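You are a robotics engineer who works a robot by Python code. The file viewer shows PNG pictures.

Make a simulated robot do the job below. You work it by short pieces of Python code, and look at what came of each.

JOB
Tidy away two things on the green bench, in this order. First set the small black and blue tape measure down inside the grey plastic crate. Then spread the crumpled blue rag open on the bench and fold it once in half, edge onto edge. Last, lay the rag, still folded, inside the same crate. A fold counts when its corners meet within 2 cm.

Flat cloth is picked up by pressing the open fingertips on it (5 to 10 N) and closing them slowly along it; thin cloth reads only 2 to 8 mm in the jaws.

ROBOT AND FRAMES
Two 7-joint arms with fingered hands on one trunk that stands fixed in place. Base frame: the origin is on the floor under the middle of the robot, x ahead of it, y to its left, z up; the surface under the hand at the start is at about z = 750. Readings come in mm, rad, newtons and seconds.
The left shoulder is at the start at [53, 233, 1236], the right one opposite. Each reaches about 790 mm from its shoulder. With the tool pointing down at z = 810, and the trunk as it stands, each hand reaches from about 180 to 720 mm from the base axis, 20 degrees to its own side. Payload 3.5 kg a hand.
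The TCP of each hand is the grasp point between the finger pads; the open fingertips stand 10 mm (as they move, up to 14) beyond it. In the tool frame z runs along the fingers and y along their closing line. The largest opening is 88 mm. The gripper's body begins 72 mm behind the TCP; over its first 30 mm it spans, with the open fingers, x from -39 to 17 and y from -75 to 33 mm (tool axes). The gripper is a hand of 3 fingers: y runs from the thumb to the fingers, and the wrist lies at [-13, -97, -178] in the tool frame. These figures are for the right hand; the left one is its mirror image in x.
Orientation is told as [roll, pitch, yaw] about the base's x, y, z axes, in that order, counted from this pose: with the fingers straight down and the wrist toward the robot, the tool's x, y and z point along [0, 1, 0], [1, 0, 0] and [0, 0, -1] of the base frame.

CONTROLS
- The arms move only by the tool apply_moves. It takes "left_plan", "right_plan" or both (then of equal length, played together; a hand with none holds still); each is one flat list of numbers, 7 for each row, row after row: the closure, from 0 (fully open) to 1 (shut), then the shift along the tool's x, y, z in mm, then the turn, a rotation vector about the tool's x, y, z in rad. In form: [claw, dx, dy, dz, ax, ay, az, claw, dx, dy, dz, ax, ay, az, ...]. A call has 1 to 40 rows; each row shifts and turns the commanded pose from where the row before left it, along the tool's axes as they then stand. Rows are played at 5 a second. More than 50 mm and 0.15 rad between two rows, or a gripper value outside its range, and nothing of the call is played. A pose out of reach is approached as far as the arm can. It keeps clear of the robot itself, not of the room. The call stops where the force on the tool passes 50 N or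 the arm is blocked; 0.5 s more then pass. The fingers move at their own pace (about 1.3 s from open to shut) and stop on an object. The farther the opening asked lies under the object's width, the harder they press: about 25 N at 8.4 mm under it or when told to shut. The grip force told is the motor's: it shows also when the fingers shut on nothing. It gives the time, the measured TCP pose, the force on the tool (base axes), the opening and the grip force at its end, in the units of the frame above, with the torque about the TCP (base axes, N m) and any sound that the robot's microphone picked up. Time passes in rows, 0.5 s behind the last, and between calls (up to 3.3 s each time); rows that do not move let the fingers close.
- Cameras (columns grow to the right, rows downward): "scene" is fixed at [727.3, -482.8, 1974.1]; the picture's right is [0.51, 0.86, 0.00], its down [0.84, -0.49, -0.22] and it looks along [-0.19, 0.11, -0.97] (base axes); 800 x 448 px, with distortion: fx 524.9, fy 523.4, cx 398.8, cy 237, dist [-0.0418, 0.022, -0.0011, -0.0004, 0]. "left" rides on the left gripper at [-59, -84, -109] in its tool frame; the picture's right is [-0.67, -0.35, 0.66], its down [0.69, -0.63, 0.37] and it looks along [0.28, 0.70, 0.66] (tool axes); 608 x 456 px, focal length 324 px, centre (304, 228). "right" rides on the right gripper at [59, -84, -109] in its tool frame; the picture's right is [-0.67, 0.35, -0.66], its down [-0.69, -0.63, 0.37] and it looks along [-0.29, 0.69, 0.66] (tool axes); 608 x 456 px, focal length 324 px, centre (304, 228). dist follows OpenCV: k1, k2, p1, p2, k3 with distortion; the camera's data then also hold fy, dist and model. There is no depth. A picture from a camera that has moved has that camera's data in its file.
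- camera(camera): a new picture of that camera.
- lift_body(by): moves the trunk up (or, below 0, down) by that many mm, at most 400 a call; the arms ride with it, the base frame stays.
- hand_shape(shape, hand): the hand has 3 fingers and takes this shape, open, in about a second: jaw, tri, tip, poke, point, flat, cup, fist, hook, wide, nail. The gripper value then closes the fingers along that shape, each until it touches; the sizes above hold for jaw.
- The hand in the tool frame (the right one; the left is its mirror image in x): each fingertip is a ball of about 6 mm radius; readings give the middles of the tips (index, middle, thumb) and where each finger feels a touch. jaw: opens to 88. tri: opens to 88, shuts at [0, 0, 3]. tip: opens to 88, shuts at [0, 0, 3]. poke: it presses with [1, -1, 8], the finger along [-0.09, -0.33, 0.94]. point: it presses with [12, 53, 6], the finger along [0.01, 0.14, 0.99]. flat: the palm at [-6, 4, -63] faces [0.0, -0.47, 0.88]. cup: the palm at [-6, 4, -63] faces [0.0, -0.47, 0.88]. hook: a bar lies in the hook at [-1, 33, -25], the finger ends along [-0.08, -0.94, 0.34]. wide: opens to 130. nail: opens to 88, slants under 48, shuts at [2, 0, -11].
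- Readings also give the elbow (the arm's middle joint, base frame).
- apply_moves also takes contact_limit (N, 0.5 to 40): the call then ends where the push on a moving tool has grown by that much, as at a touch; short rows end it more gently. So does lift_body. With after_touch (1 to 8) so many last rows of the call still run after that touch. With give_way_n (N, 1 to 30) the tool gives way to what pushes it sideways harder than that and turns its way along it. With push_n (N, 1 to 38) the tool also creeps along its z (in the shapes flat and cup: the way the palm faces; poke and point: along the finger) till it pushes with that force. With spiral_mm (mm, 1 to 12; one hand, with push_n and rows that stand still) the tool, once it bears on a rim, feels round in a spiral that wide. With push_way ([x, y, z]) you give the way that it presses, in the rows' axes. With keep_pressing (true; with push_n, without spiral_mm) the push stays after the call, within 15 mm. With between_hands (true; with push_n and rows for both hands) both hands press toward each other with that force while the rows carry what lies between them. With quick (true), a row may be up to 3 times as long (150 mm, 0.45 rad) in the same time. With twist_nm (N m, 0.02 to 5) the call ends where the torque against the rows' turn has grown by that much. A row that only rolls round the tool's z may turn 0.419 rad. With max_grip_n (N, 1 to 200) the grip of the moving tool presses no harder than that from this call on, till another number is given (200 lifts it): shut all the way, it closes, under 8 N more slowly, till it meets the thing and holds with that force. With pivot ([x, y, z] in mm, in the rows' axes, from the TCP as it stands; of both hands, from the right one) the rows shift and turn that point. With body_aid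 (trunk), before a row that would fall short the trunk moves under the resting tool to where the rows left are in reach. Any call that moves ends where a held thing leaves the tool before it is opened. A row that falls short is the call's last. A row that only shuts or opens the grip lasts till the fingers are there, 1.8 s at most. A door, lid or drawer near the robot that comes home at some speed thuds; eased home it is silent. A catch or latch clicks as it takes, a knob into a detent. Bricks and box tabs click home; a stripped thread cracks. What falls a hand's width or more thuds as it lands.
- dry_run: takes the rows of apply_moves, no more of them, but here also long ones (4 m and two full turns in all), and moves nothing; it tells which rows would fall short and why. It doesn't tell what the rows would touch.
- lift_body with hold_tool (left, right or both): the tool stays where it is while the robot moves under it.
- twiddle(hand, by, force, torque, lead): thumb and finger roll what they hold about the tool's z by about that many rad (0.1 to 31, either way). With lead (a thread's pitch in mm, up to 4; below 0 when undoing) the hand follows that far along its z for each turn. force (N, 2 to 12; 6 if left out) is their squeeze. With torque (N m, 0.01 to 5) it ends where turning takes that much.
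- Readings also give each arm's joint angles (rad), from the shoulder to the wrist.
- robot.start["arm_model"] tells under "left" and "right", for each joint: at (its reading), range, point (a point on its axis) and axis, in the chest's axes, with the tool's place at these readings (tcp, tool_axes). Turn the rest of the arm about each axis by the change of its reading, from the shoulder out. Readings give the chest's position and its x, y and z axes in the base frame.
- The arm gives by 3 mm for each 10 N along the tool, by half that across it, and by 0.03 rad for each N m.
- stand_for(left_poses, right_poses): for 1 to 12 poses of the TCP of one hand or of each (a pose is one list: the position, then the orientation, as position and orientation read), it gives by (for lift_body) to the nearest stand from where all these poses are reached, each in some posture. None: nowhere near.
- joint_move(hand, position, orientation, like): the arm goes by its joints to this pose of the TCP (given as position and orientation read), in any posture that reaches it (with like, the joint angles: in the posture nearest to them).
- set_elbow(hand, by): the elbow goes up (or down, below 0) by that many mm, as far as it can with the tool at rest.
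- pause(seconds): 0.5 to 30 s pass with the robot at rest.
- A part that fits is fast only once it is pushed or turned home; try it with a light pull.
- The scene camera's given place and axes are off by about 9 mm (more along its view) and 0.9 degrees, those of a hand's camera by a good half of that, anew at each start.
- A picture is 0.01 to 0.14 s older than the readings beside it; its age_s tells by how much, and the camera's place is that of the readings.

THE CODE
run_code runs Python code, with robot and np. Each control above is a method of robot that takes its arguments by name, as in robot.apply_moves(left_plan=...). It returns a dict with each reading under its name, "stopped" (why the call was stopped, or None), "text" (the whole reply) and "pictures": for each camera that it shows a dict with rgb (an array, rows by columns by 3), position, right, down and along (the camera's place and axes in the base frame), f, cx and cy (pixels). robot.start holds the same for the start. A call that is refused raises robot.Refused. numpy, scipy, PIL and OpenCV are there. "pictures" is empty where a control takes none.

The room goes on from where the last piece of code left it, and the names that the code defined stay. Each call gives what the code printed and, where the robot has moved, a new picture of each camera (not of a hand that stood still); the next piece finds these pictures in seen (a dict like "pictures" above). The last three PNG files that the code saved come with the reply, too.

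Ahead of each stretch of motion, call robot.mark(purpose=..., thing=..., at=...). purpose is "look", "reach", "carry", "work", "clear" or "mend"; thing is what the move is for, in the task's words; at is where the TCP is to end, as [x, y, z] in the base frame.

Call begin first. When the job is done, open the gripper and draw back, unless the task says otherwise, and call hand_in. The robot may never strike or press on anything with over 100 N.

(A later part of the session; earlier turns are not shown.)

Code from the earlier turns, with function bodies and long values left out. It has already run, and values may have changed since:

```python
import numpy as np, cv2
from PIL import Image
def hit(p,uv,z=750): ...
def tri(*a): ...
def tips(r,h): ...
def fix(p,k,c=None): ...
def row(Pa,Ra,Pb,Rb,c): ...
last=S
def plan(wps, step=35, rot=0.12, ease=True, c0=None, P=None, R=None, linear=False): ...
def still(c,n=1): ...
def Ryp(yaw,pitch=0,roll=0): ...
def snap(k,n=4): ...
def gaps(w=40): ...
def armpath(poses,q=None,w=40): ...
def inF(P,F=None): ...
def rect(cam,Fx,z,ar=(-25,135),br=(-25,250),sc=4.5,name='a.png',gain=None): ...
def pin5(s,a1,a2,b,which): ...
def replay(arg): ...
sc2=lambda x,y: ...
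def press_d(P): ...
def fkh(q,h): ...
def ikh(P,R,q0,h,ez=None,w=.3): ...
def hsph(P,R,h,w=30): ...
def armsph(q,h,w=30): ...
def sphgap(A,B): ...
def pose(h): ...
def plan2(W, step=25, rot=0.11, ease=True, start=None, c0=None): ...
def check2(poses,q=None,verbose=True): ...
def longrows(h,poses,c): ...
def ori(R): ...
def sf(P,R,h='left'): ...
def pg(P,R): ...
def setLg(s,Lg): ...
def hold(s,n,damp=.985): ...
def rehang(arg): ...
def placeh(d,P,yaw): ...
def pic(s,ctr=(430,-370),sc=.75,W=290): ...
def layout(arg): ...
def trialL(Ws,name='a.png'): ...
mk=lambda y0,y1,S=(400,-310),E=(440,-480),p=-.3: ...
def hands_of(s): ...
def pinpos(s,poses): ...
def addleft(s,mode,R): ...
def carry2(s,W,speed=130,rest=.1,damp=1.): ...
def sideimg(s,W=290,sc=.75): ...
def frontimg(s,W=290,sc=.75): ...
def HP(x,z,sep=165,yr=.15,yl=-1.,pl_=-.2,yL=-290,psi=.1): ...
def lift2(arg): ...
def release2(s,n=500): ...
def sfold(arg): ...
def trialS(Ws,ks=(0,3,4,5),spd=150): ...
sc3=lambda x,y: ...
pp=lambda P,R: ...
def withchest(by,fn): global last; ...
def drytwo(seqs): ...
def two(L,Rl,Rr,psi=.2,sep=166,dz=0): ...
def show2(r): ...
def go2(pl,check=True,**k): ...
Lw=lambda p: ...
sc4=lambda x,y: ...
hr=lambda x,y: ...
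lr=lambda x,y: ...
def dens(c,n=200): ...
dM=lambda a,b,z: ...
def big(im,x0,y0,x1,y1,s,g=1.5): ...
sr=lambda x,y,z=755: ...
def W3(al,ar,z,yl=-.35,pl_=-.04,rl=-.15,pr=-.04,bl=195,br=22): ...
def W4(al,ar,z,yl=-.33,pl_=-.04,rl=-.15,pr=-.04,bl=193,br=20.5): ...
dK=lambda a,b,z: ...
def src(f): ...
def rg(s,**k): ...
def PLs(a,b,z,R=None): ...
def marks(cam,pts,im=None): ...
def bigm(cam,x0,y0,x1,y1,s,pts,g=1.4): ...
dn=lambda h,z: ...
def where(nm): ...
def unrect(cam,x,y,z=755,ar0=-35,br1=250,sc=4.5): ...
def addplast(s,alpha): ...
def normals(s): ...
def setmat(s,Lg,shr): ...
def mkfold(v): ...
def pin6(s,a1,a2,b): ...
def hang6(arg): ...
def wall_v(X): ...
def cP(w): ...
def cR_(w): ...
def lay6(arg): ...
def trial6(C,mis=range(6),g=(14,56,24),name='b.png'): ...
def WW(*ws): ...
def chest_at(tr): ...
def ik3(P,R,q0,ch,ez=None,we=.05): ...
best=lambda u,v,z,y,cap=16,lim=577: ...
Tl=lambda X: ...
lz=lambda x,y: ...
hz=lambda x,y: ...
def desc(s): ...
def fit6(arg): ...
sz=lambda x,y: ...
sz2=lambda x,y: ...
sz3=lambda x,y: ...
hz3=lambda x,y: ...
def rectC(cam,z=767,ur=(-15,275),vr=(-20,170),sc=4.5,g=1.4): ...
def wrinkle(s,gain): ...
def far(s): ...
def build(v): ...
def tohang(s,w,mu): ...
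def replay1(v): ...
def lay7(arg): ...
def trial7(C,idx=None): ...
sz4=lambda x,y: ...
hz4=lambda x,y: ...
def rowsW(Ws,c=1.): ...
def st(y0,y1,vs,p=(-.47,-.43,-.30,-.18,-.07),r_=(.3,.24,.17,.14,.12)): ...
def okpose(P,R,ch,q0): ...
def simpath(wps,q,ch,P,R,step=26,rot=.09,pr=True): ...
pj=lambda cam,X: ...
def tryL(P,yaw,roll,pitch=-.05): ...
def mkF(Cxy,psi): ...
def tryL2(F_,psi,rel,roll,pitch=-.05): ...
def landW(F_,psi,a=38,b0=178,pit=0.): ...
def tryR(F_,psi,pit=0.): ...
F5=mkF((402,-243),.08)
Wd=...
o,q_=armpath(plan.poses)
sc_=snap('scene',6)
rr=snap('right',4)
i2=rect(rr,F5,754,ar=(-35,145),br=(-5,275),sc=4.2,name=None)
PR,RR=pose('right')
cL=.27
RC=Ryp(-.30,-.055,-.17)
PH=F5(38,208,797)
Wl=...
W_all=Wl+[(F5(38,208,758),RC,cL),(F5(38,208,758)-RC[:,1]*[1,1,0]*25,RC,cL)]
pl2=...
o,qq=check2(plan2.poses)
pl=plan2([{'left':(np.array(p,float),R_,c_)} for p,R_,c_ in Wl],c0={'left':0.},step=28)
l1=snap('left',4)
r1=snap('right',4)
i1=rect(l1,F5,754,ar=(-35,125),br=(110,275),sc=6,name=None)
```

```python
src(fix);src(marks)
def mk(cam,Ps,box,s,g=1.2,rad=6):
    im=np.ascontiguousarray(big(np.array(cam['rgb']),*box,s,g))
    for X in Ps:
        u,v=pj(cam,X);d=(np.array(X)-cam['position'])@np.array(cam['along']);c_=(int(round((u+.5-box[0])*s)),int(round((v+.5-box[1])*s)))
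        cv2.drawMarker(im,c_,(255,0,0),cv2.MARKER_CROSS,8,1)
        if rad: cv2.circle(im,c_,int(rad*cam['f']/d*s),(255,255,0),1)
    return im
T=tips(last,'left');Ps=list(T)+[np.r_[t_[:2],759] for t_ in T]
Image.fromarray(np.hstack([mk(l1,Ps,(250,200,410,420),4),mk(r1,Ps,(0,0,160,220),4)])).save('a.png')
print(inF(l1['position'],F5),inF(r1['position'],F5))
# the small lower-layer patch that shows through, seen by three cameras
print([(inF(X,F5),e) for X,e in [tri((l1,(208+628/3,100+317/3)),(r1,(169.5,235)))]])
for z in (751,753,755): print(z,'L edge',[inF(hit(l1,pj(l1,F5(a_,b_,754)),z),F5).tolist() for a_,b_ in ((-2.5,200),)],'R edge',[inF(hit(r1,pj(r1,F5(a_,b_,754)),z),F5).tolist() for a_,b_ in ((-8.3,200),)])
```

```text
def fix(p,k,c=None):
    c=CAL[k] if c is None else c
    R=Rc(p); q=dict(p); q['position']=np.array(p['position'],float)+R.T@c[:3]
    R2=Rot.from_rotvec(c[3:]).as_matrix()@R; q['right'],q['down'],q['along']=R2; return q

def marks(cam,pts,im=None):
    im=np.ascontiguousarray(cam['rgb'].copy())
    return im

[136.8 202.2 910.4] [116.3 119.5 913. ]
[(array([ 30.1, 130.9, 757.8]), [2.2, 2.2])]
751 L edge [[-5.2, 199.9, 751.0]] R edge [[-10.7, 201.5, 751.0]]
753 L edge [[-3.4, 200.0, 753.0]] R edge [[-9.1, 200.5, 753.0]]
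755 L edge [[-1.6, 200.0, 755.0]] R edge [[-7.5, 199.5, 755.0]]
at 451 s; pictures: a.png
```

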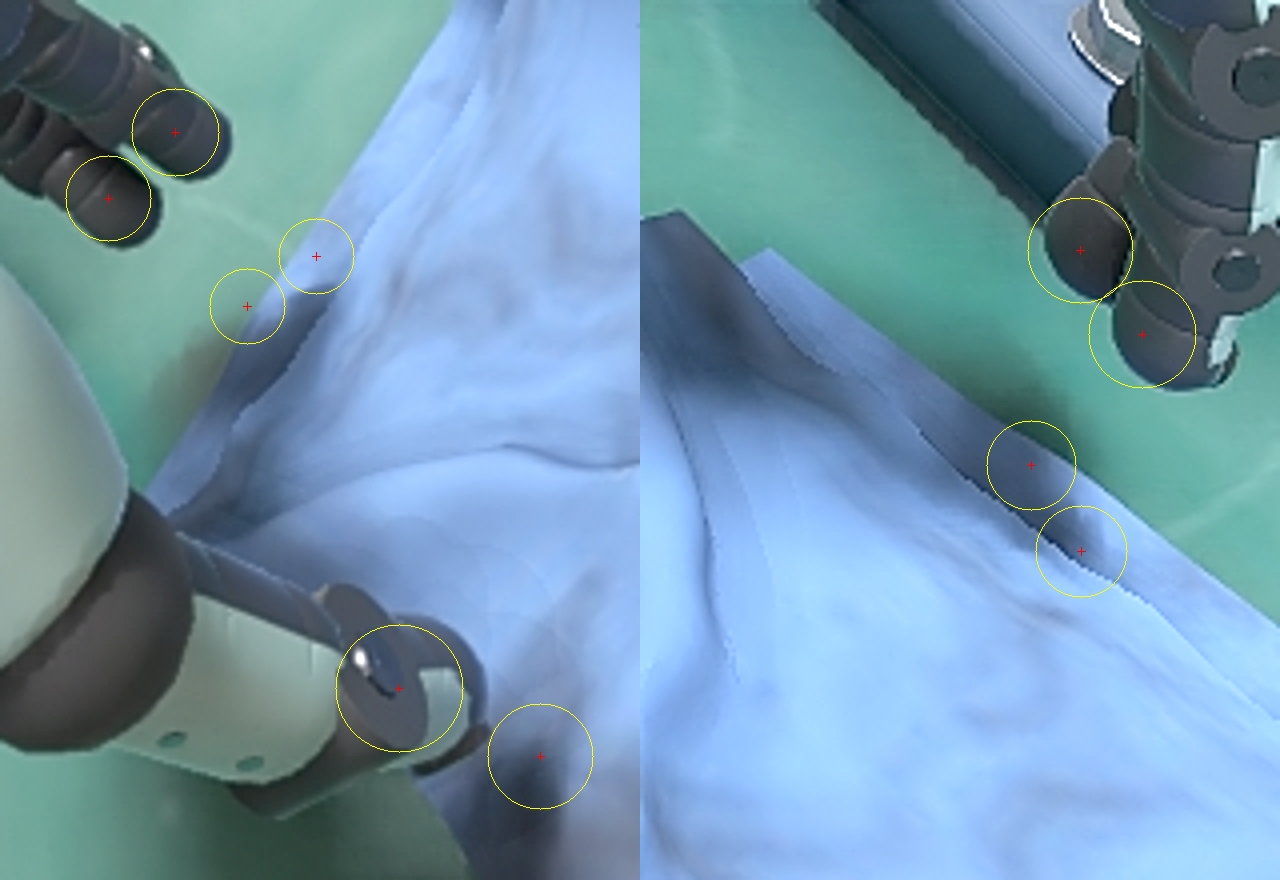

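```python
RC=Ryp(-.37,-.015,-.2);TL=np.array(last['left_fingertips'])
Pc=F5(.5,199,0)-RC@TL[1];Pc[2]=0;print(inF(Pc,F5),[inF(Pc+[0,0,762]+RC@t_,F5).tolist() for t_ in TL])
robot.mark(purpose='mend',thing='blue rag',at=[float(x) for x in Pc+[0,0,762]])
pl=plan2([dict(left=(Pc+[0,0,780],RC,cL)),dict(left=(Pc+[0,0,756],RC,cL))],step=5,rot=.03,ease=False)
o,_=check2({'left':plan2.poses['left'],'right':[pose('right')]*len(plan2.poses['left'])})
r=go2(pl,contact_limit=3)
print([inF(t_,F5).tolist() for t_ in tips(last,'left')],last['left_fingertips']);print([l for l in r['text'].split('\n') if 'touch' in l or 'feel' in l])
l2=snap('left',4);r2=snap('right',4)
Image.fromarray(np.hstack([big(l2['rgb'],230,200,410,420,4,1.3),big(r2['rgb'],0,0,160,220,4,1.3)])).save('a.png')
```

```text
[ 38.3 208.8   0. ] [[6.7, 187.0, 760.2], [0.5, 199.0, 757.8], [73.7, 225.1, 759.3]]
ik,Lpress,Robst,LR [(0, 43, 150, 45), (0, 40, 150, 48), (0, 37, 150, 51), (0, 35, 150, 53), (0, 34, 150, 53), (0, 33, 150, 54), (0, 32, 150, 56), (0, 32, 150, 57), (0, 32, 150, 59)] 
 elbows {'left': [378.0, 82.0, 1003.0], 'right': [100.0, -500.0, 1182.0]} {'left': [1.85, -0.07, -1.56, 1.53, 1.17, -1.48, 2.34], 'right': [0.84, 2.23, -1.26, 2.38, 0.73, -0.22, 1.35]}
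t 453.8 stopped stopped in row 9 (left hand): the force on the tool changed by as much as was asked; the commanded pose now lies on the row's line, as far along as the tool got
  left P [365.6, -261.6, 762.9] o [-0.192, -0.014, -0.37] F [-0.2, -0.2, 1.0] w 62.8 g 0.2 elbow [378.2, 82.4, 1007.4] q [1.86, -0.06, -1.54, 1.55, 1.19, -1.51, 2.34]
  right P [382.0, -401.2, 797.3] o [0.097, 0.002, 0.078] F [-0.9, -0.5, -0.3] w 3.8 g 13.8 elbow [96.0, -499.8, 1182.1] q [0.85, 2.23, -1.26, 2.39, 0.72, -0.22, 1.36]
[[6.2, 186.6, 761.0], [-0.0, 198.6, 758.7], [73.2, 224.7, 760.3]] [[-5.3, 37.9, 3.5], [8.4, 38.2, 3.2], [-0.3, -39.0, 2.2]]
[]
at 454 s; pictures: scene, left, a.png
```

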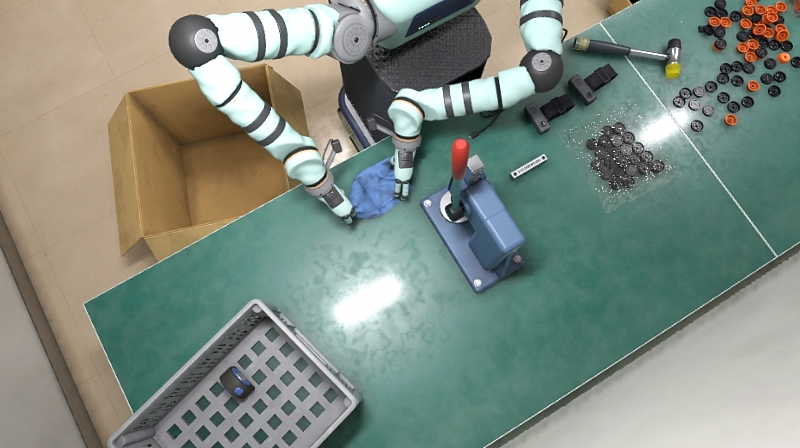

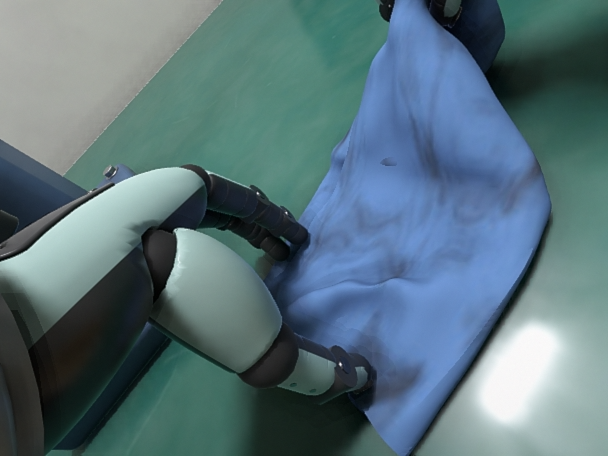

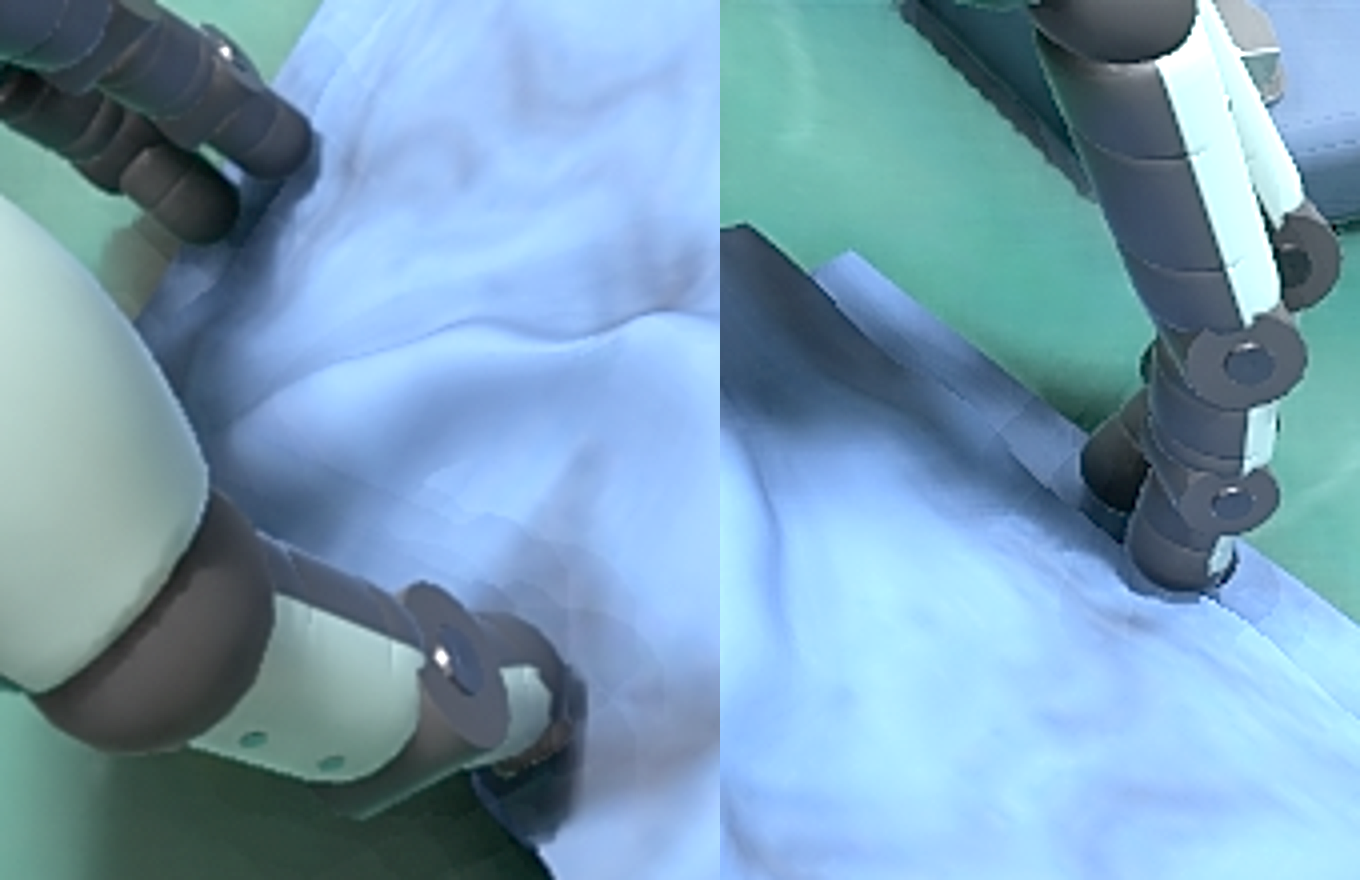

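```python
PL,RL=pose('left');yh=RL[:,1]*[1,1,0];yh/=np.linalg.norm(yh);rowsL=still(cL,3);b_=(PL,RL)
for w in (61,58,55,52):
    nr=(PL+yh*(64.2-w)/2,RL);rowsL+=row(*b_,*nr,1-w/88);b_=nr
r=go2(dict(left_plan=[float(x) for x in rowsL]),push_n=6,max_grip_n=14)
print([inF(t_,F5).tolist() for t_ in tips(last,'left')],last['left_fingertips'])
l3=snap('left',4);r3=snap('right',4);s3=snap('scene',6)
Image.fromarray(np.hstack([big(l3['rgb'],230,200,410,420,4,1.3),big(r3['rgb'],0,0,160,220,4,1.3)])).save('a.png')
rect(s3,F5,755,ar=(-35,125),br=(90,275),sc=5,name='b.png');
```

```text
t 455.7 stopped None
  left P [370.1, -263.0, 761.5] o [-0.195, -0.013, -0.371] F [-0.6, 0.6, 5.2] w 53.0 g 0.0 elbow [379.9, 82.8, 1006.8] q [1.85, -0.06, -1.54, 1.52, 1.19, -1.49, 2.31]
  right P [381.8, -401.1, 797.5] o [0.097, 0.0, 0.078] F [-0.1, 0.5, 0.2] w 3.8 g 13.8 elbow [96.0, -499.8, 1182.1] q [0.85, 2.23, -1.26, 2.39, 0.72, -0.22, 1.36]
[[7.0, 187.8, 758.9], [1.5, 200.3, 757.5], [65.2, 221.9, 757.8]] [[-4.8, 31.9, 4.0], [8.9, 31.4, 2.7], [0.5, -35.3, 3.2]]
at 456 s; pictures: scene, left, a.png, b.png
```

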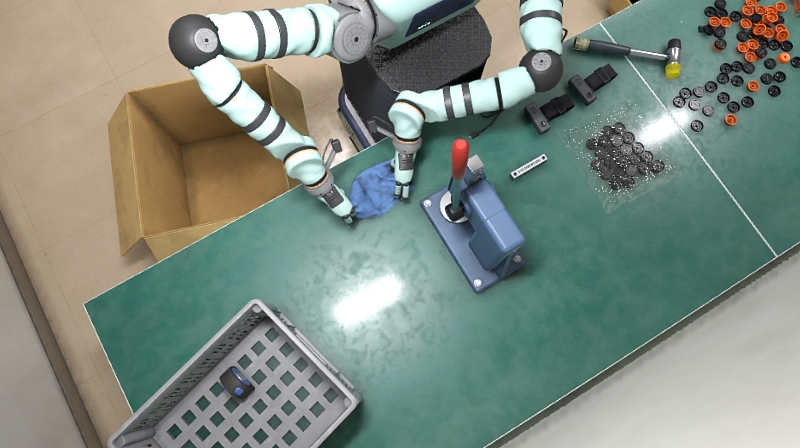

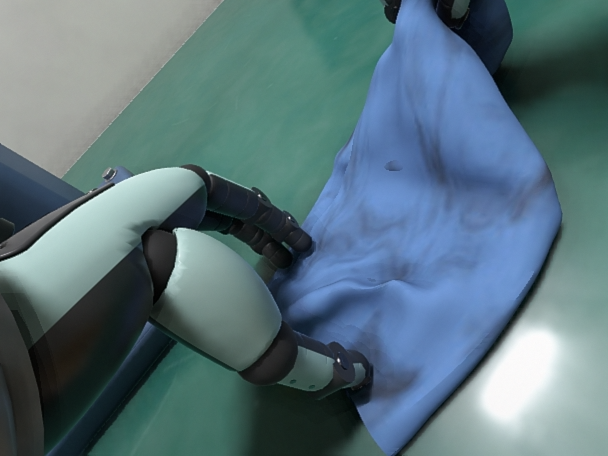

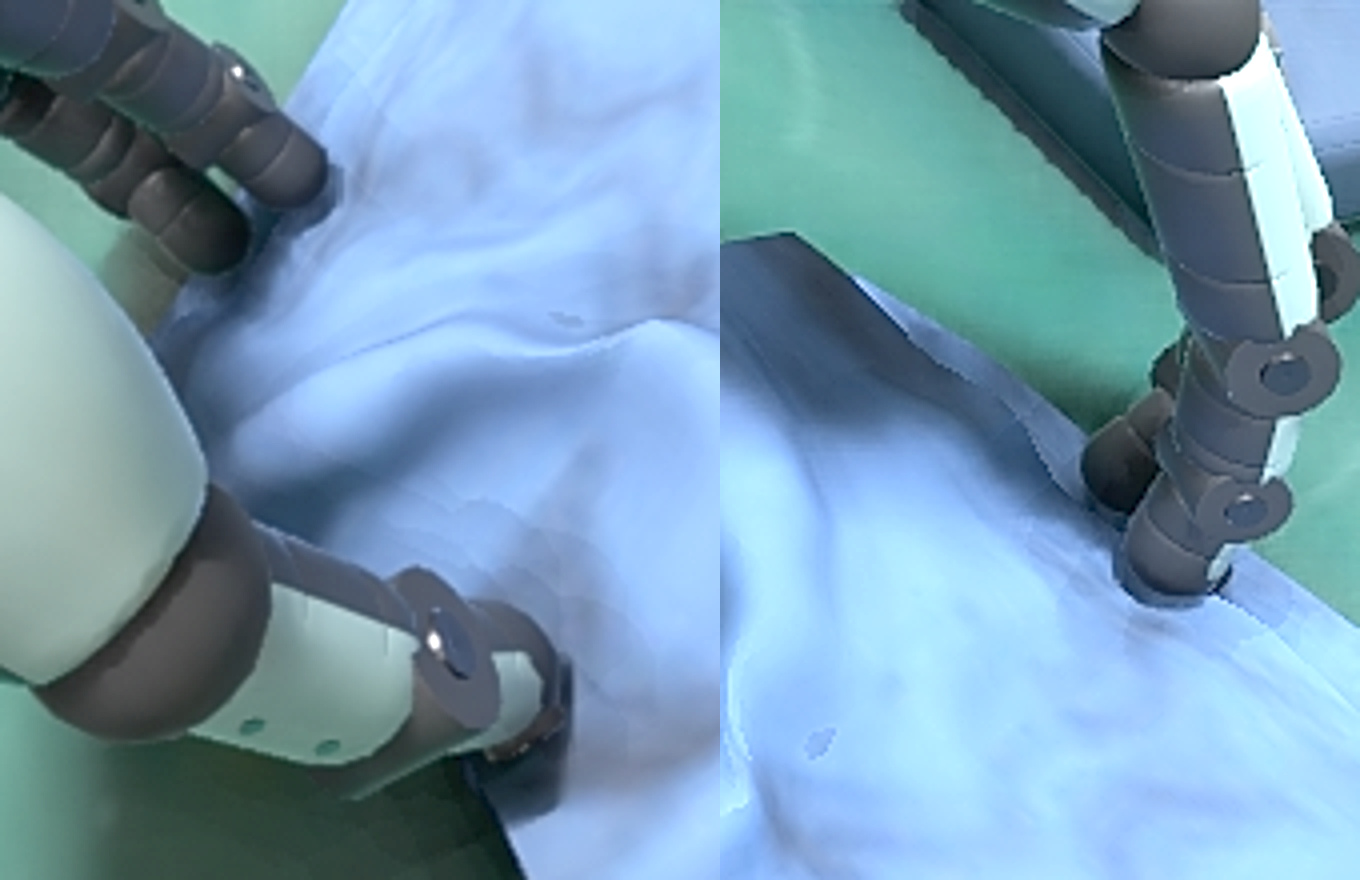

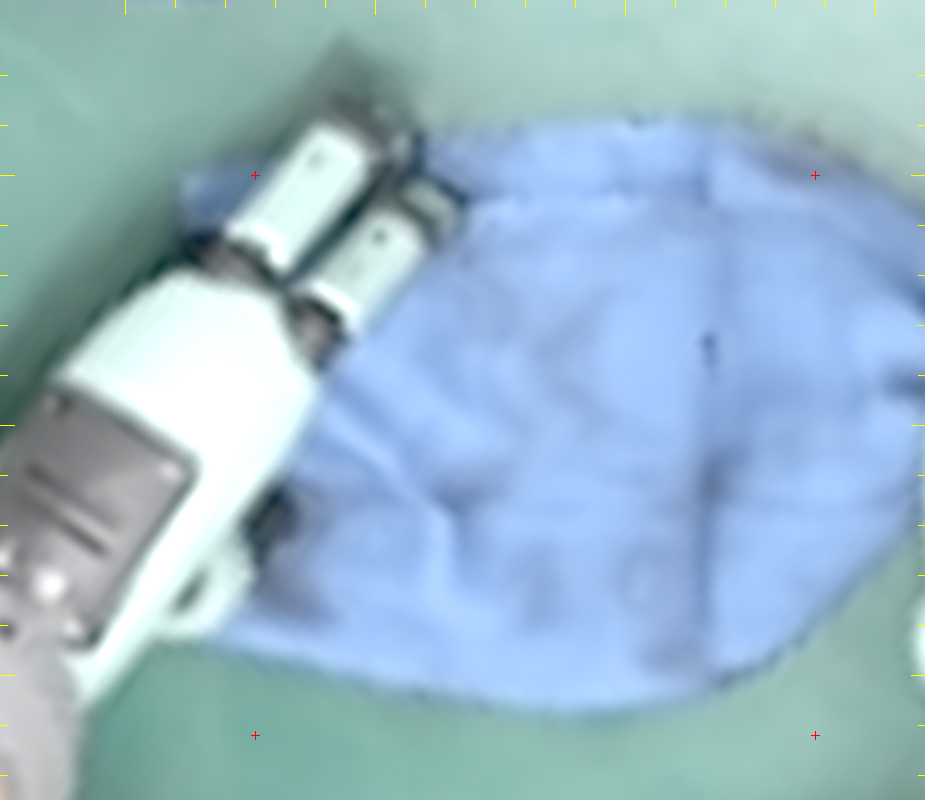

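```python
PL,RL=pose('left');rowsL=still(1-52/88,1);b_=(PL,RL)
for w in (49,46,43,40,37,34,31,28):
    nr=(PL-yh*(52-w)/2*1.05,RL);rowsL+=row(*b_,*nr,1-w/88);b_=nr
r=go2(dict(left_plan=[float(x) for x in rowsL]),push_n=6.5,max_grip_n=14)
print([inF(t_,F5).tolist() for t_ in tips(last,'left')],last['left_fingertips'])
l4=snap('left',4);r4=snap('right',4);s4=snap('scene',6)
Image.fromarray(np.hstack([big(l4['rgb'],230,200,410,420,4,1.3),big(r4['rgb'],0,0,160,220,4,1.3)])).save('a.png')
rect(s4,F5,755,ar=(-35,125),br=(90,275),sc=5,name='b.png');
```

```text
t 458.3 stopped None
  left P [358.9, -259.0, 760.4] o [-0.194, -0.017, -0.37] F [0.5, -0.9, 6.0] w 21.3 g 3.1 elbow [379.3, 84.0, 1003.1] q [1.85, -0.06, -1.55, 1.57, 1.18, -1.53, 2.37]
  right P [381.9, -401.1, 797.6] o [0.097, 0.0, 0.078] F [0.2, 1.3, 0.4] w 3.8 g 13.5 elbow [96.0, -499.8, 1182.1] q [0.85, 2.23, -1.26, 2.39, 0.72, -0.22, 1.36]
[[34.6, 201.4, 759.5], [26.7, 212.4, 756.5], [52.6, 215.1, 760.3]] [[-4.6, 13.1, 2.0], [9.1, 15.3, 2.5], [-0.4, -9.1, 0.0]]
at 459 s; pictures: scene, left, a.png, b.png
```

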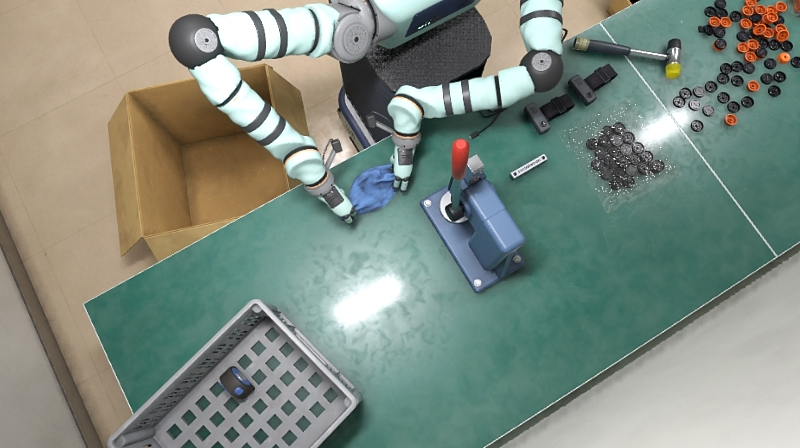

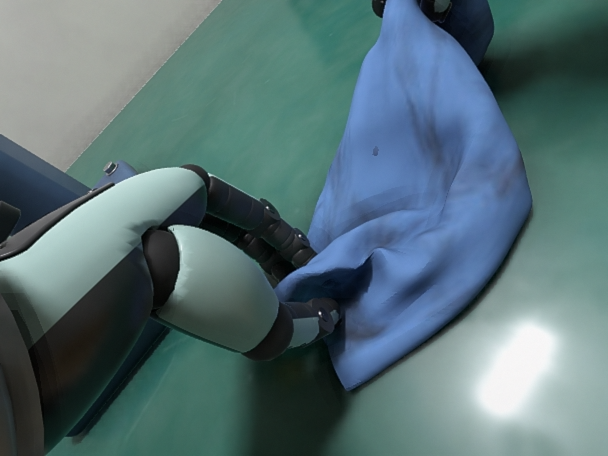

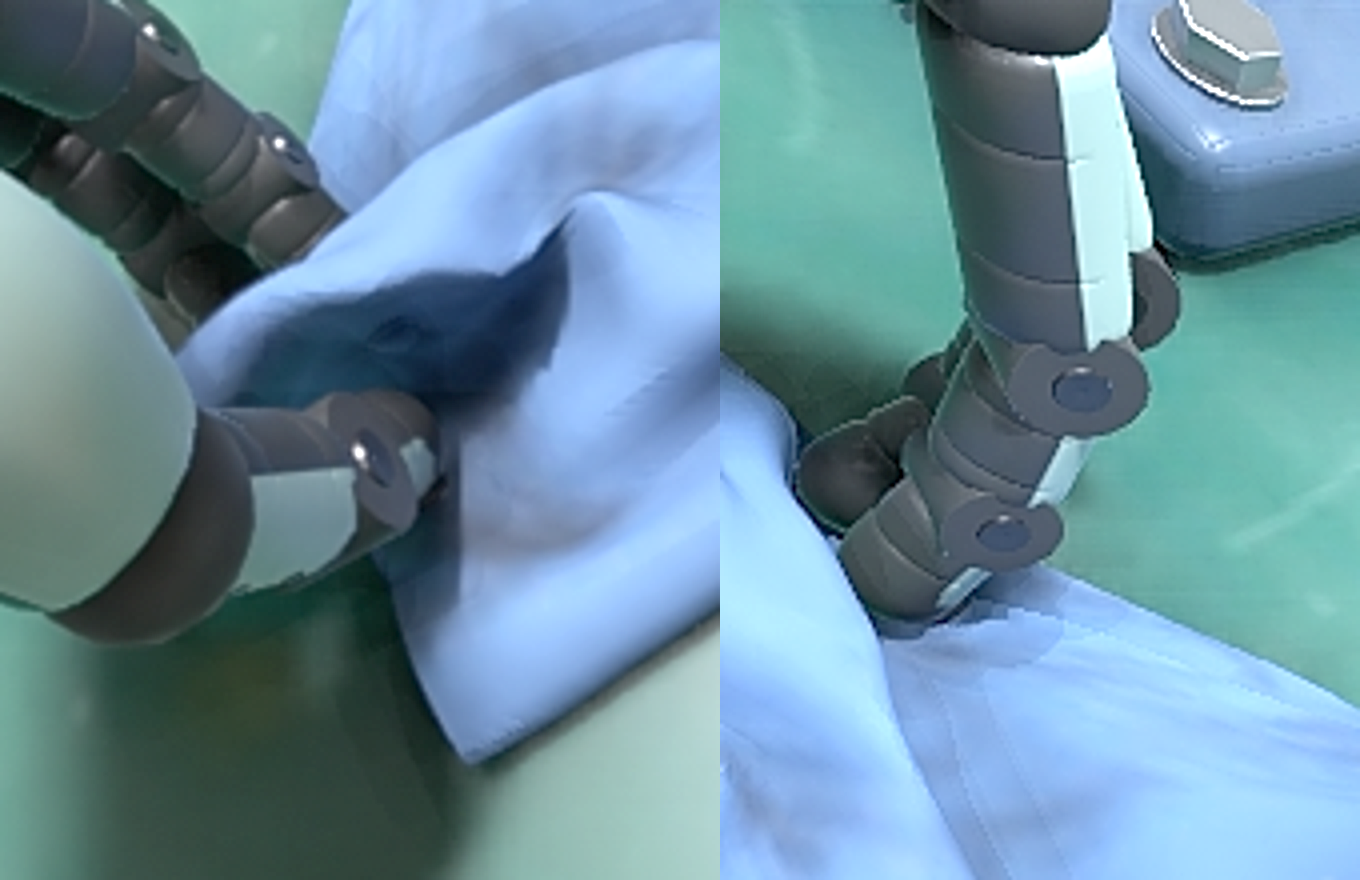

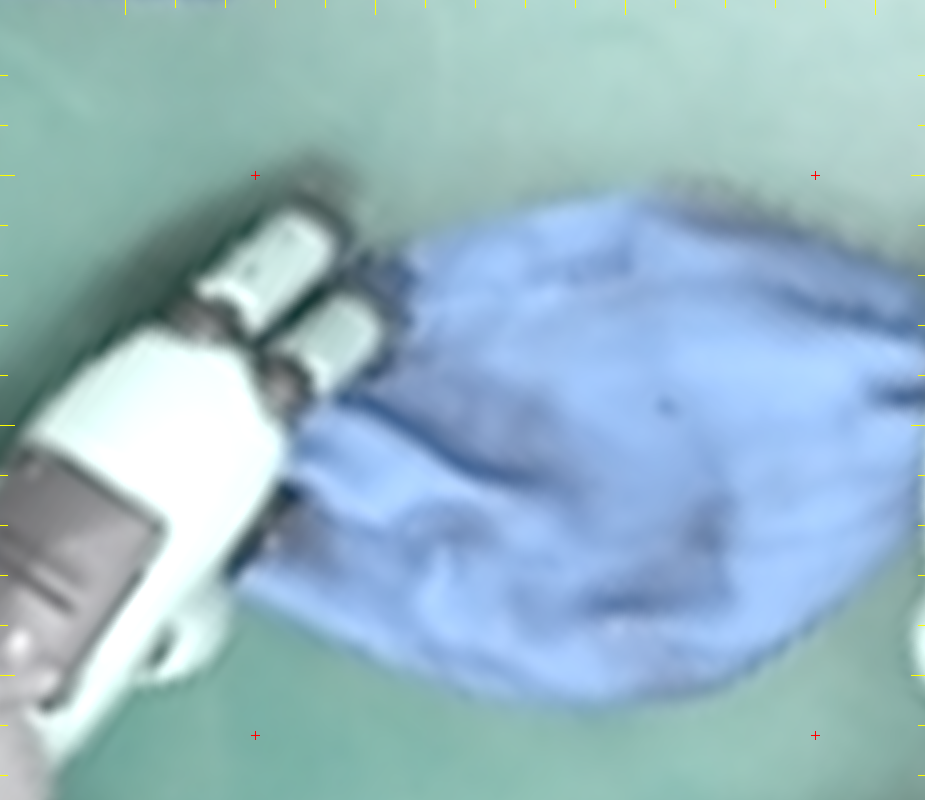

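```python
PL,RL=pose('left');rowsL=still(1-28/88,1);b_=(PL,RL)
for w,d_ in ((24,1.5),(20,3),(16,4.5),(12,6),(8,7),(4,7.5),(0,7.5)):
    nr=(PL-yh*d_,RL);rowsL+=row(*b_,*nr,1-w/88);b_=nr
rowsL+=still(1.,3)
r=go2(dict(left_plan=[float(x) for x in rowsL]),push_n=5,max_grip_n=14)
print([inF(t_,F5).tolist() for t_ in tips(last,'left')],last['left_fingertips'])
l5=snap('left',4);r5=snap('right',4);s5=snap('scene',6)
Image.fromarray(np.hstack([big(l5['rgb'],230,200,410,420,4,1.3),big(r5['rgb'],0,0,160,220,4,1.3)])).save('a.png')
rect(s5,F5,755,ar=(-35,125),br=(90,275),sc=5,name='b.png');
```

```text
t 461.4 stopped None
  left P [351.6, -256.9, 760.1] o [-0.194, -0.017, -0.37] F [0.7, -0.4, 4.9] w 9.3 g 14.3 elbow [377.0, 81.5, 1004.2] q [1.85, -0.06, -1.55, 1.6, 1.19, -1.55, 2.4]
  right P [381.9, -401.1, 797.3] o [0.097, 0.002, 0.078] F [-0.3, 0.3, -0.7] w 3.8 g 14.4 elbow [96.0, -499.8, 1182.1] q [0.85, 2.23, -1.26, 2.39, 0.72, -0.22, 1.36]
[[46.2, 204.9, 758.6], [39.9, 217.5, 756.3], [56.2, 215.1, 758.6]] [[-5.7, 8.7, 2.8], [8.6, 8.8, 2.3], [-1.0, -4.8, 1.6]]
at 461 s; pictures: scene, left, a.png, b.png
```

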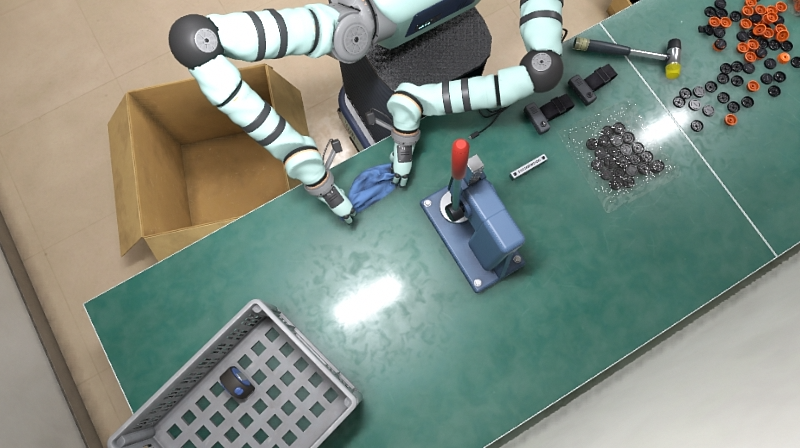

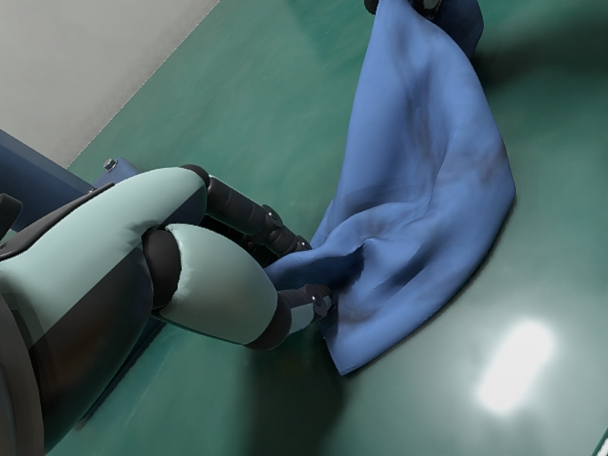

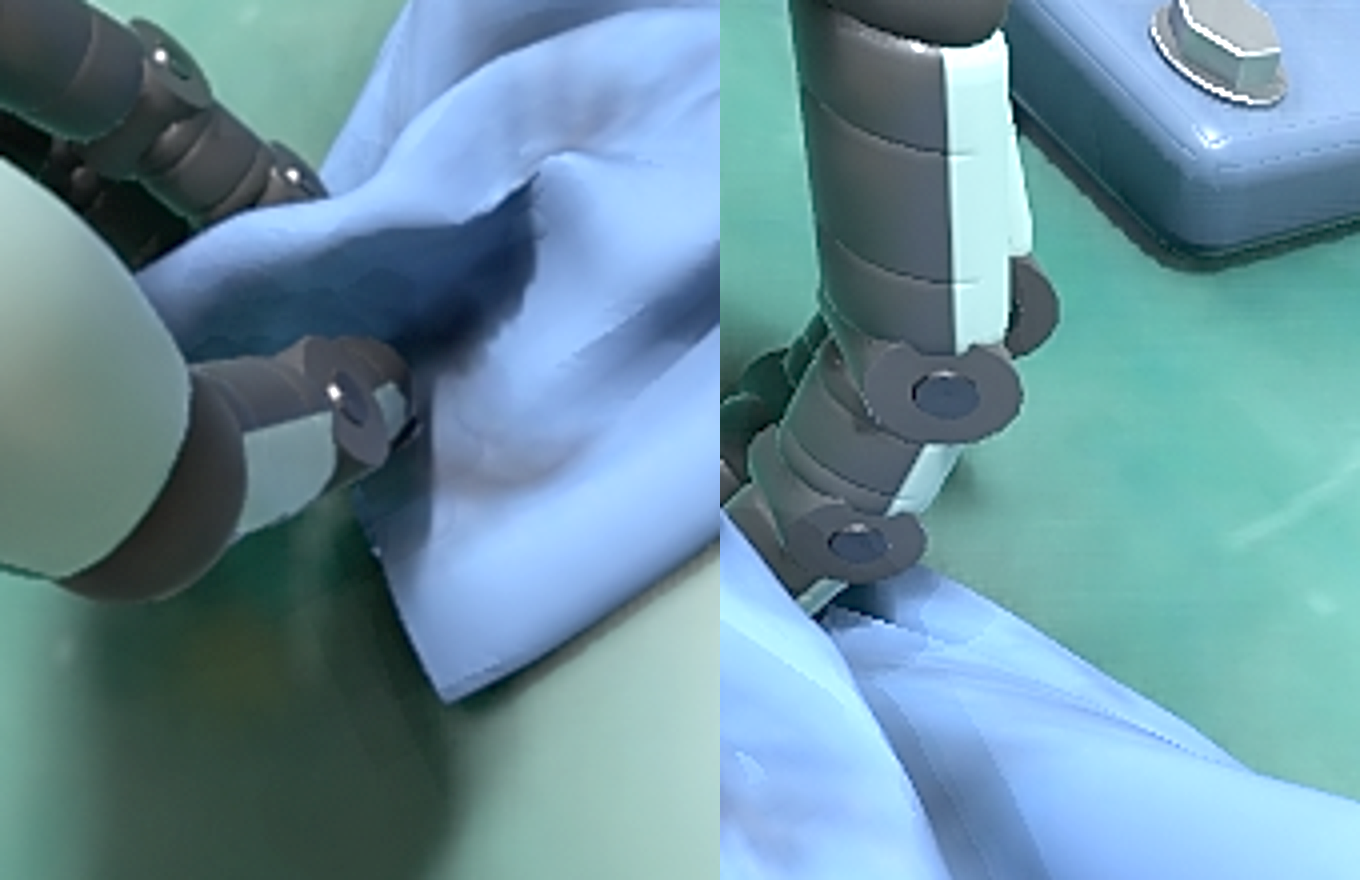

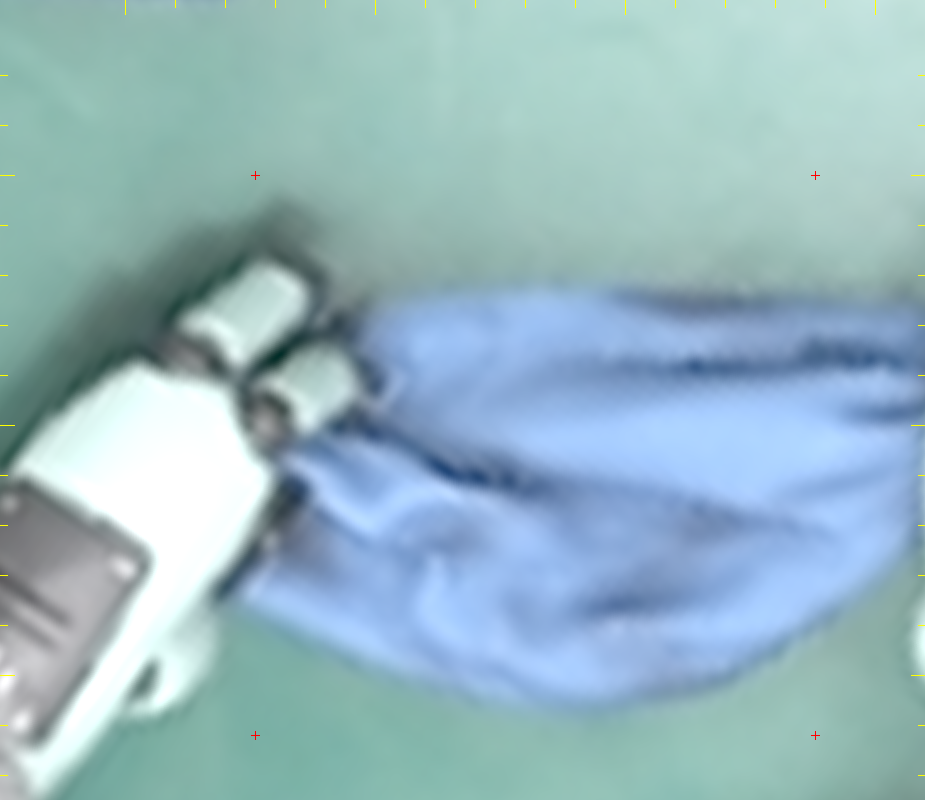

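```python
PL,RL=pose('left')
robot.mark(purpose='clear',thing='blue rag',at=[365.,-185.,905.])
rowsL=[];b_=(PL,RL)
for dz,dy,w in ((4,0,0),(5.5,2,12),(6.5,5,24),(8,8,36),(11,11,48),(20,12,58),(36,12,62)):
    nr=(PL+[0,0,dz]+yh*dy,RL);rowsL+=row(*b_,*nr,1-w/88);b_=nr
p_=plan2([dict(left=(np.array([360,-235,850.]),Ryp(-.38,-.03,-.15),.3)),dict(left=(np.array([365,-185,905.]),Ryp(-.4,-.04,-.08),.3))],start={'left':b_},c0={'left':1-62/88},step=25)
o,_=check2({'left':plan2.poses['left'],'right':[pose('right')]*len(plan2.poses['left'])})
r=go2(dict(left_plan=[float(x) for x in rowsL]+p_['left_plan']))
l6=snap('left',4);r6=snap('right',4);s6=snap('scene',6)
i1=rect(s6,F5,756,ar=(-35,125),br=(60,280),sc=5,name=None);i2=rect(l6,F5,756,ar=(-35,125),br=(60,280),sc=5,name=None)
Image.fromarray(np.vstack([i1,i2])).save('a.png')
Image.fromarray(big(l6['rgb'],330,130,608,440,4,1.3)).save('b.png')
```

```text
ik,Lpress,Robst,LR [(0, 47, 150, 56), (0, 55, 150, 68), (0, 68, 150, 83), (0, 72, 150, 82), (0, 68, 150, 79), (0, 65, 150, 80), (0, 64, 150, 82)] 
 elbows {'left': [399.0, 139.0, 1116.0], 'right': [100.0, -500.0, 1182.0]} {'left': [2.12, 0.24, -1.35, 1.9, 1.61, -1.78, 2.37], 'right': [0.84, 2.23, -1.26, 2.37, 0.73, -0.22, 1.35]}
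t 464.5 stopped None
  left P [365.6, -186.1, 904.4] o [-0.08, -0.038, -0.398] F [-0.1, 0.5, 0.3] w 62.1 g 0.0 elbow [392.2, 136.4, 1134.7] q [2.18, 0.25, -1.39, 1.92, 1.61, -1.7, 2.38]
  right P [382.0, -401.3, 797.3] o [0.097, 0.0, 0.078] F [0.1, 0.2, 0.2] w 3.8 g 13.9 elbow [95.9, -499.7, 1183.1] q [0.86, 2.23, -1.27, 2.38, 0.72, -0.23, 1.36]
at 465 s; pictures: scene, left, a.png, b.png
```

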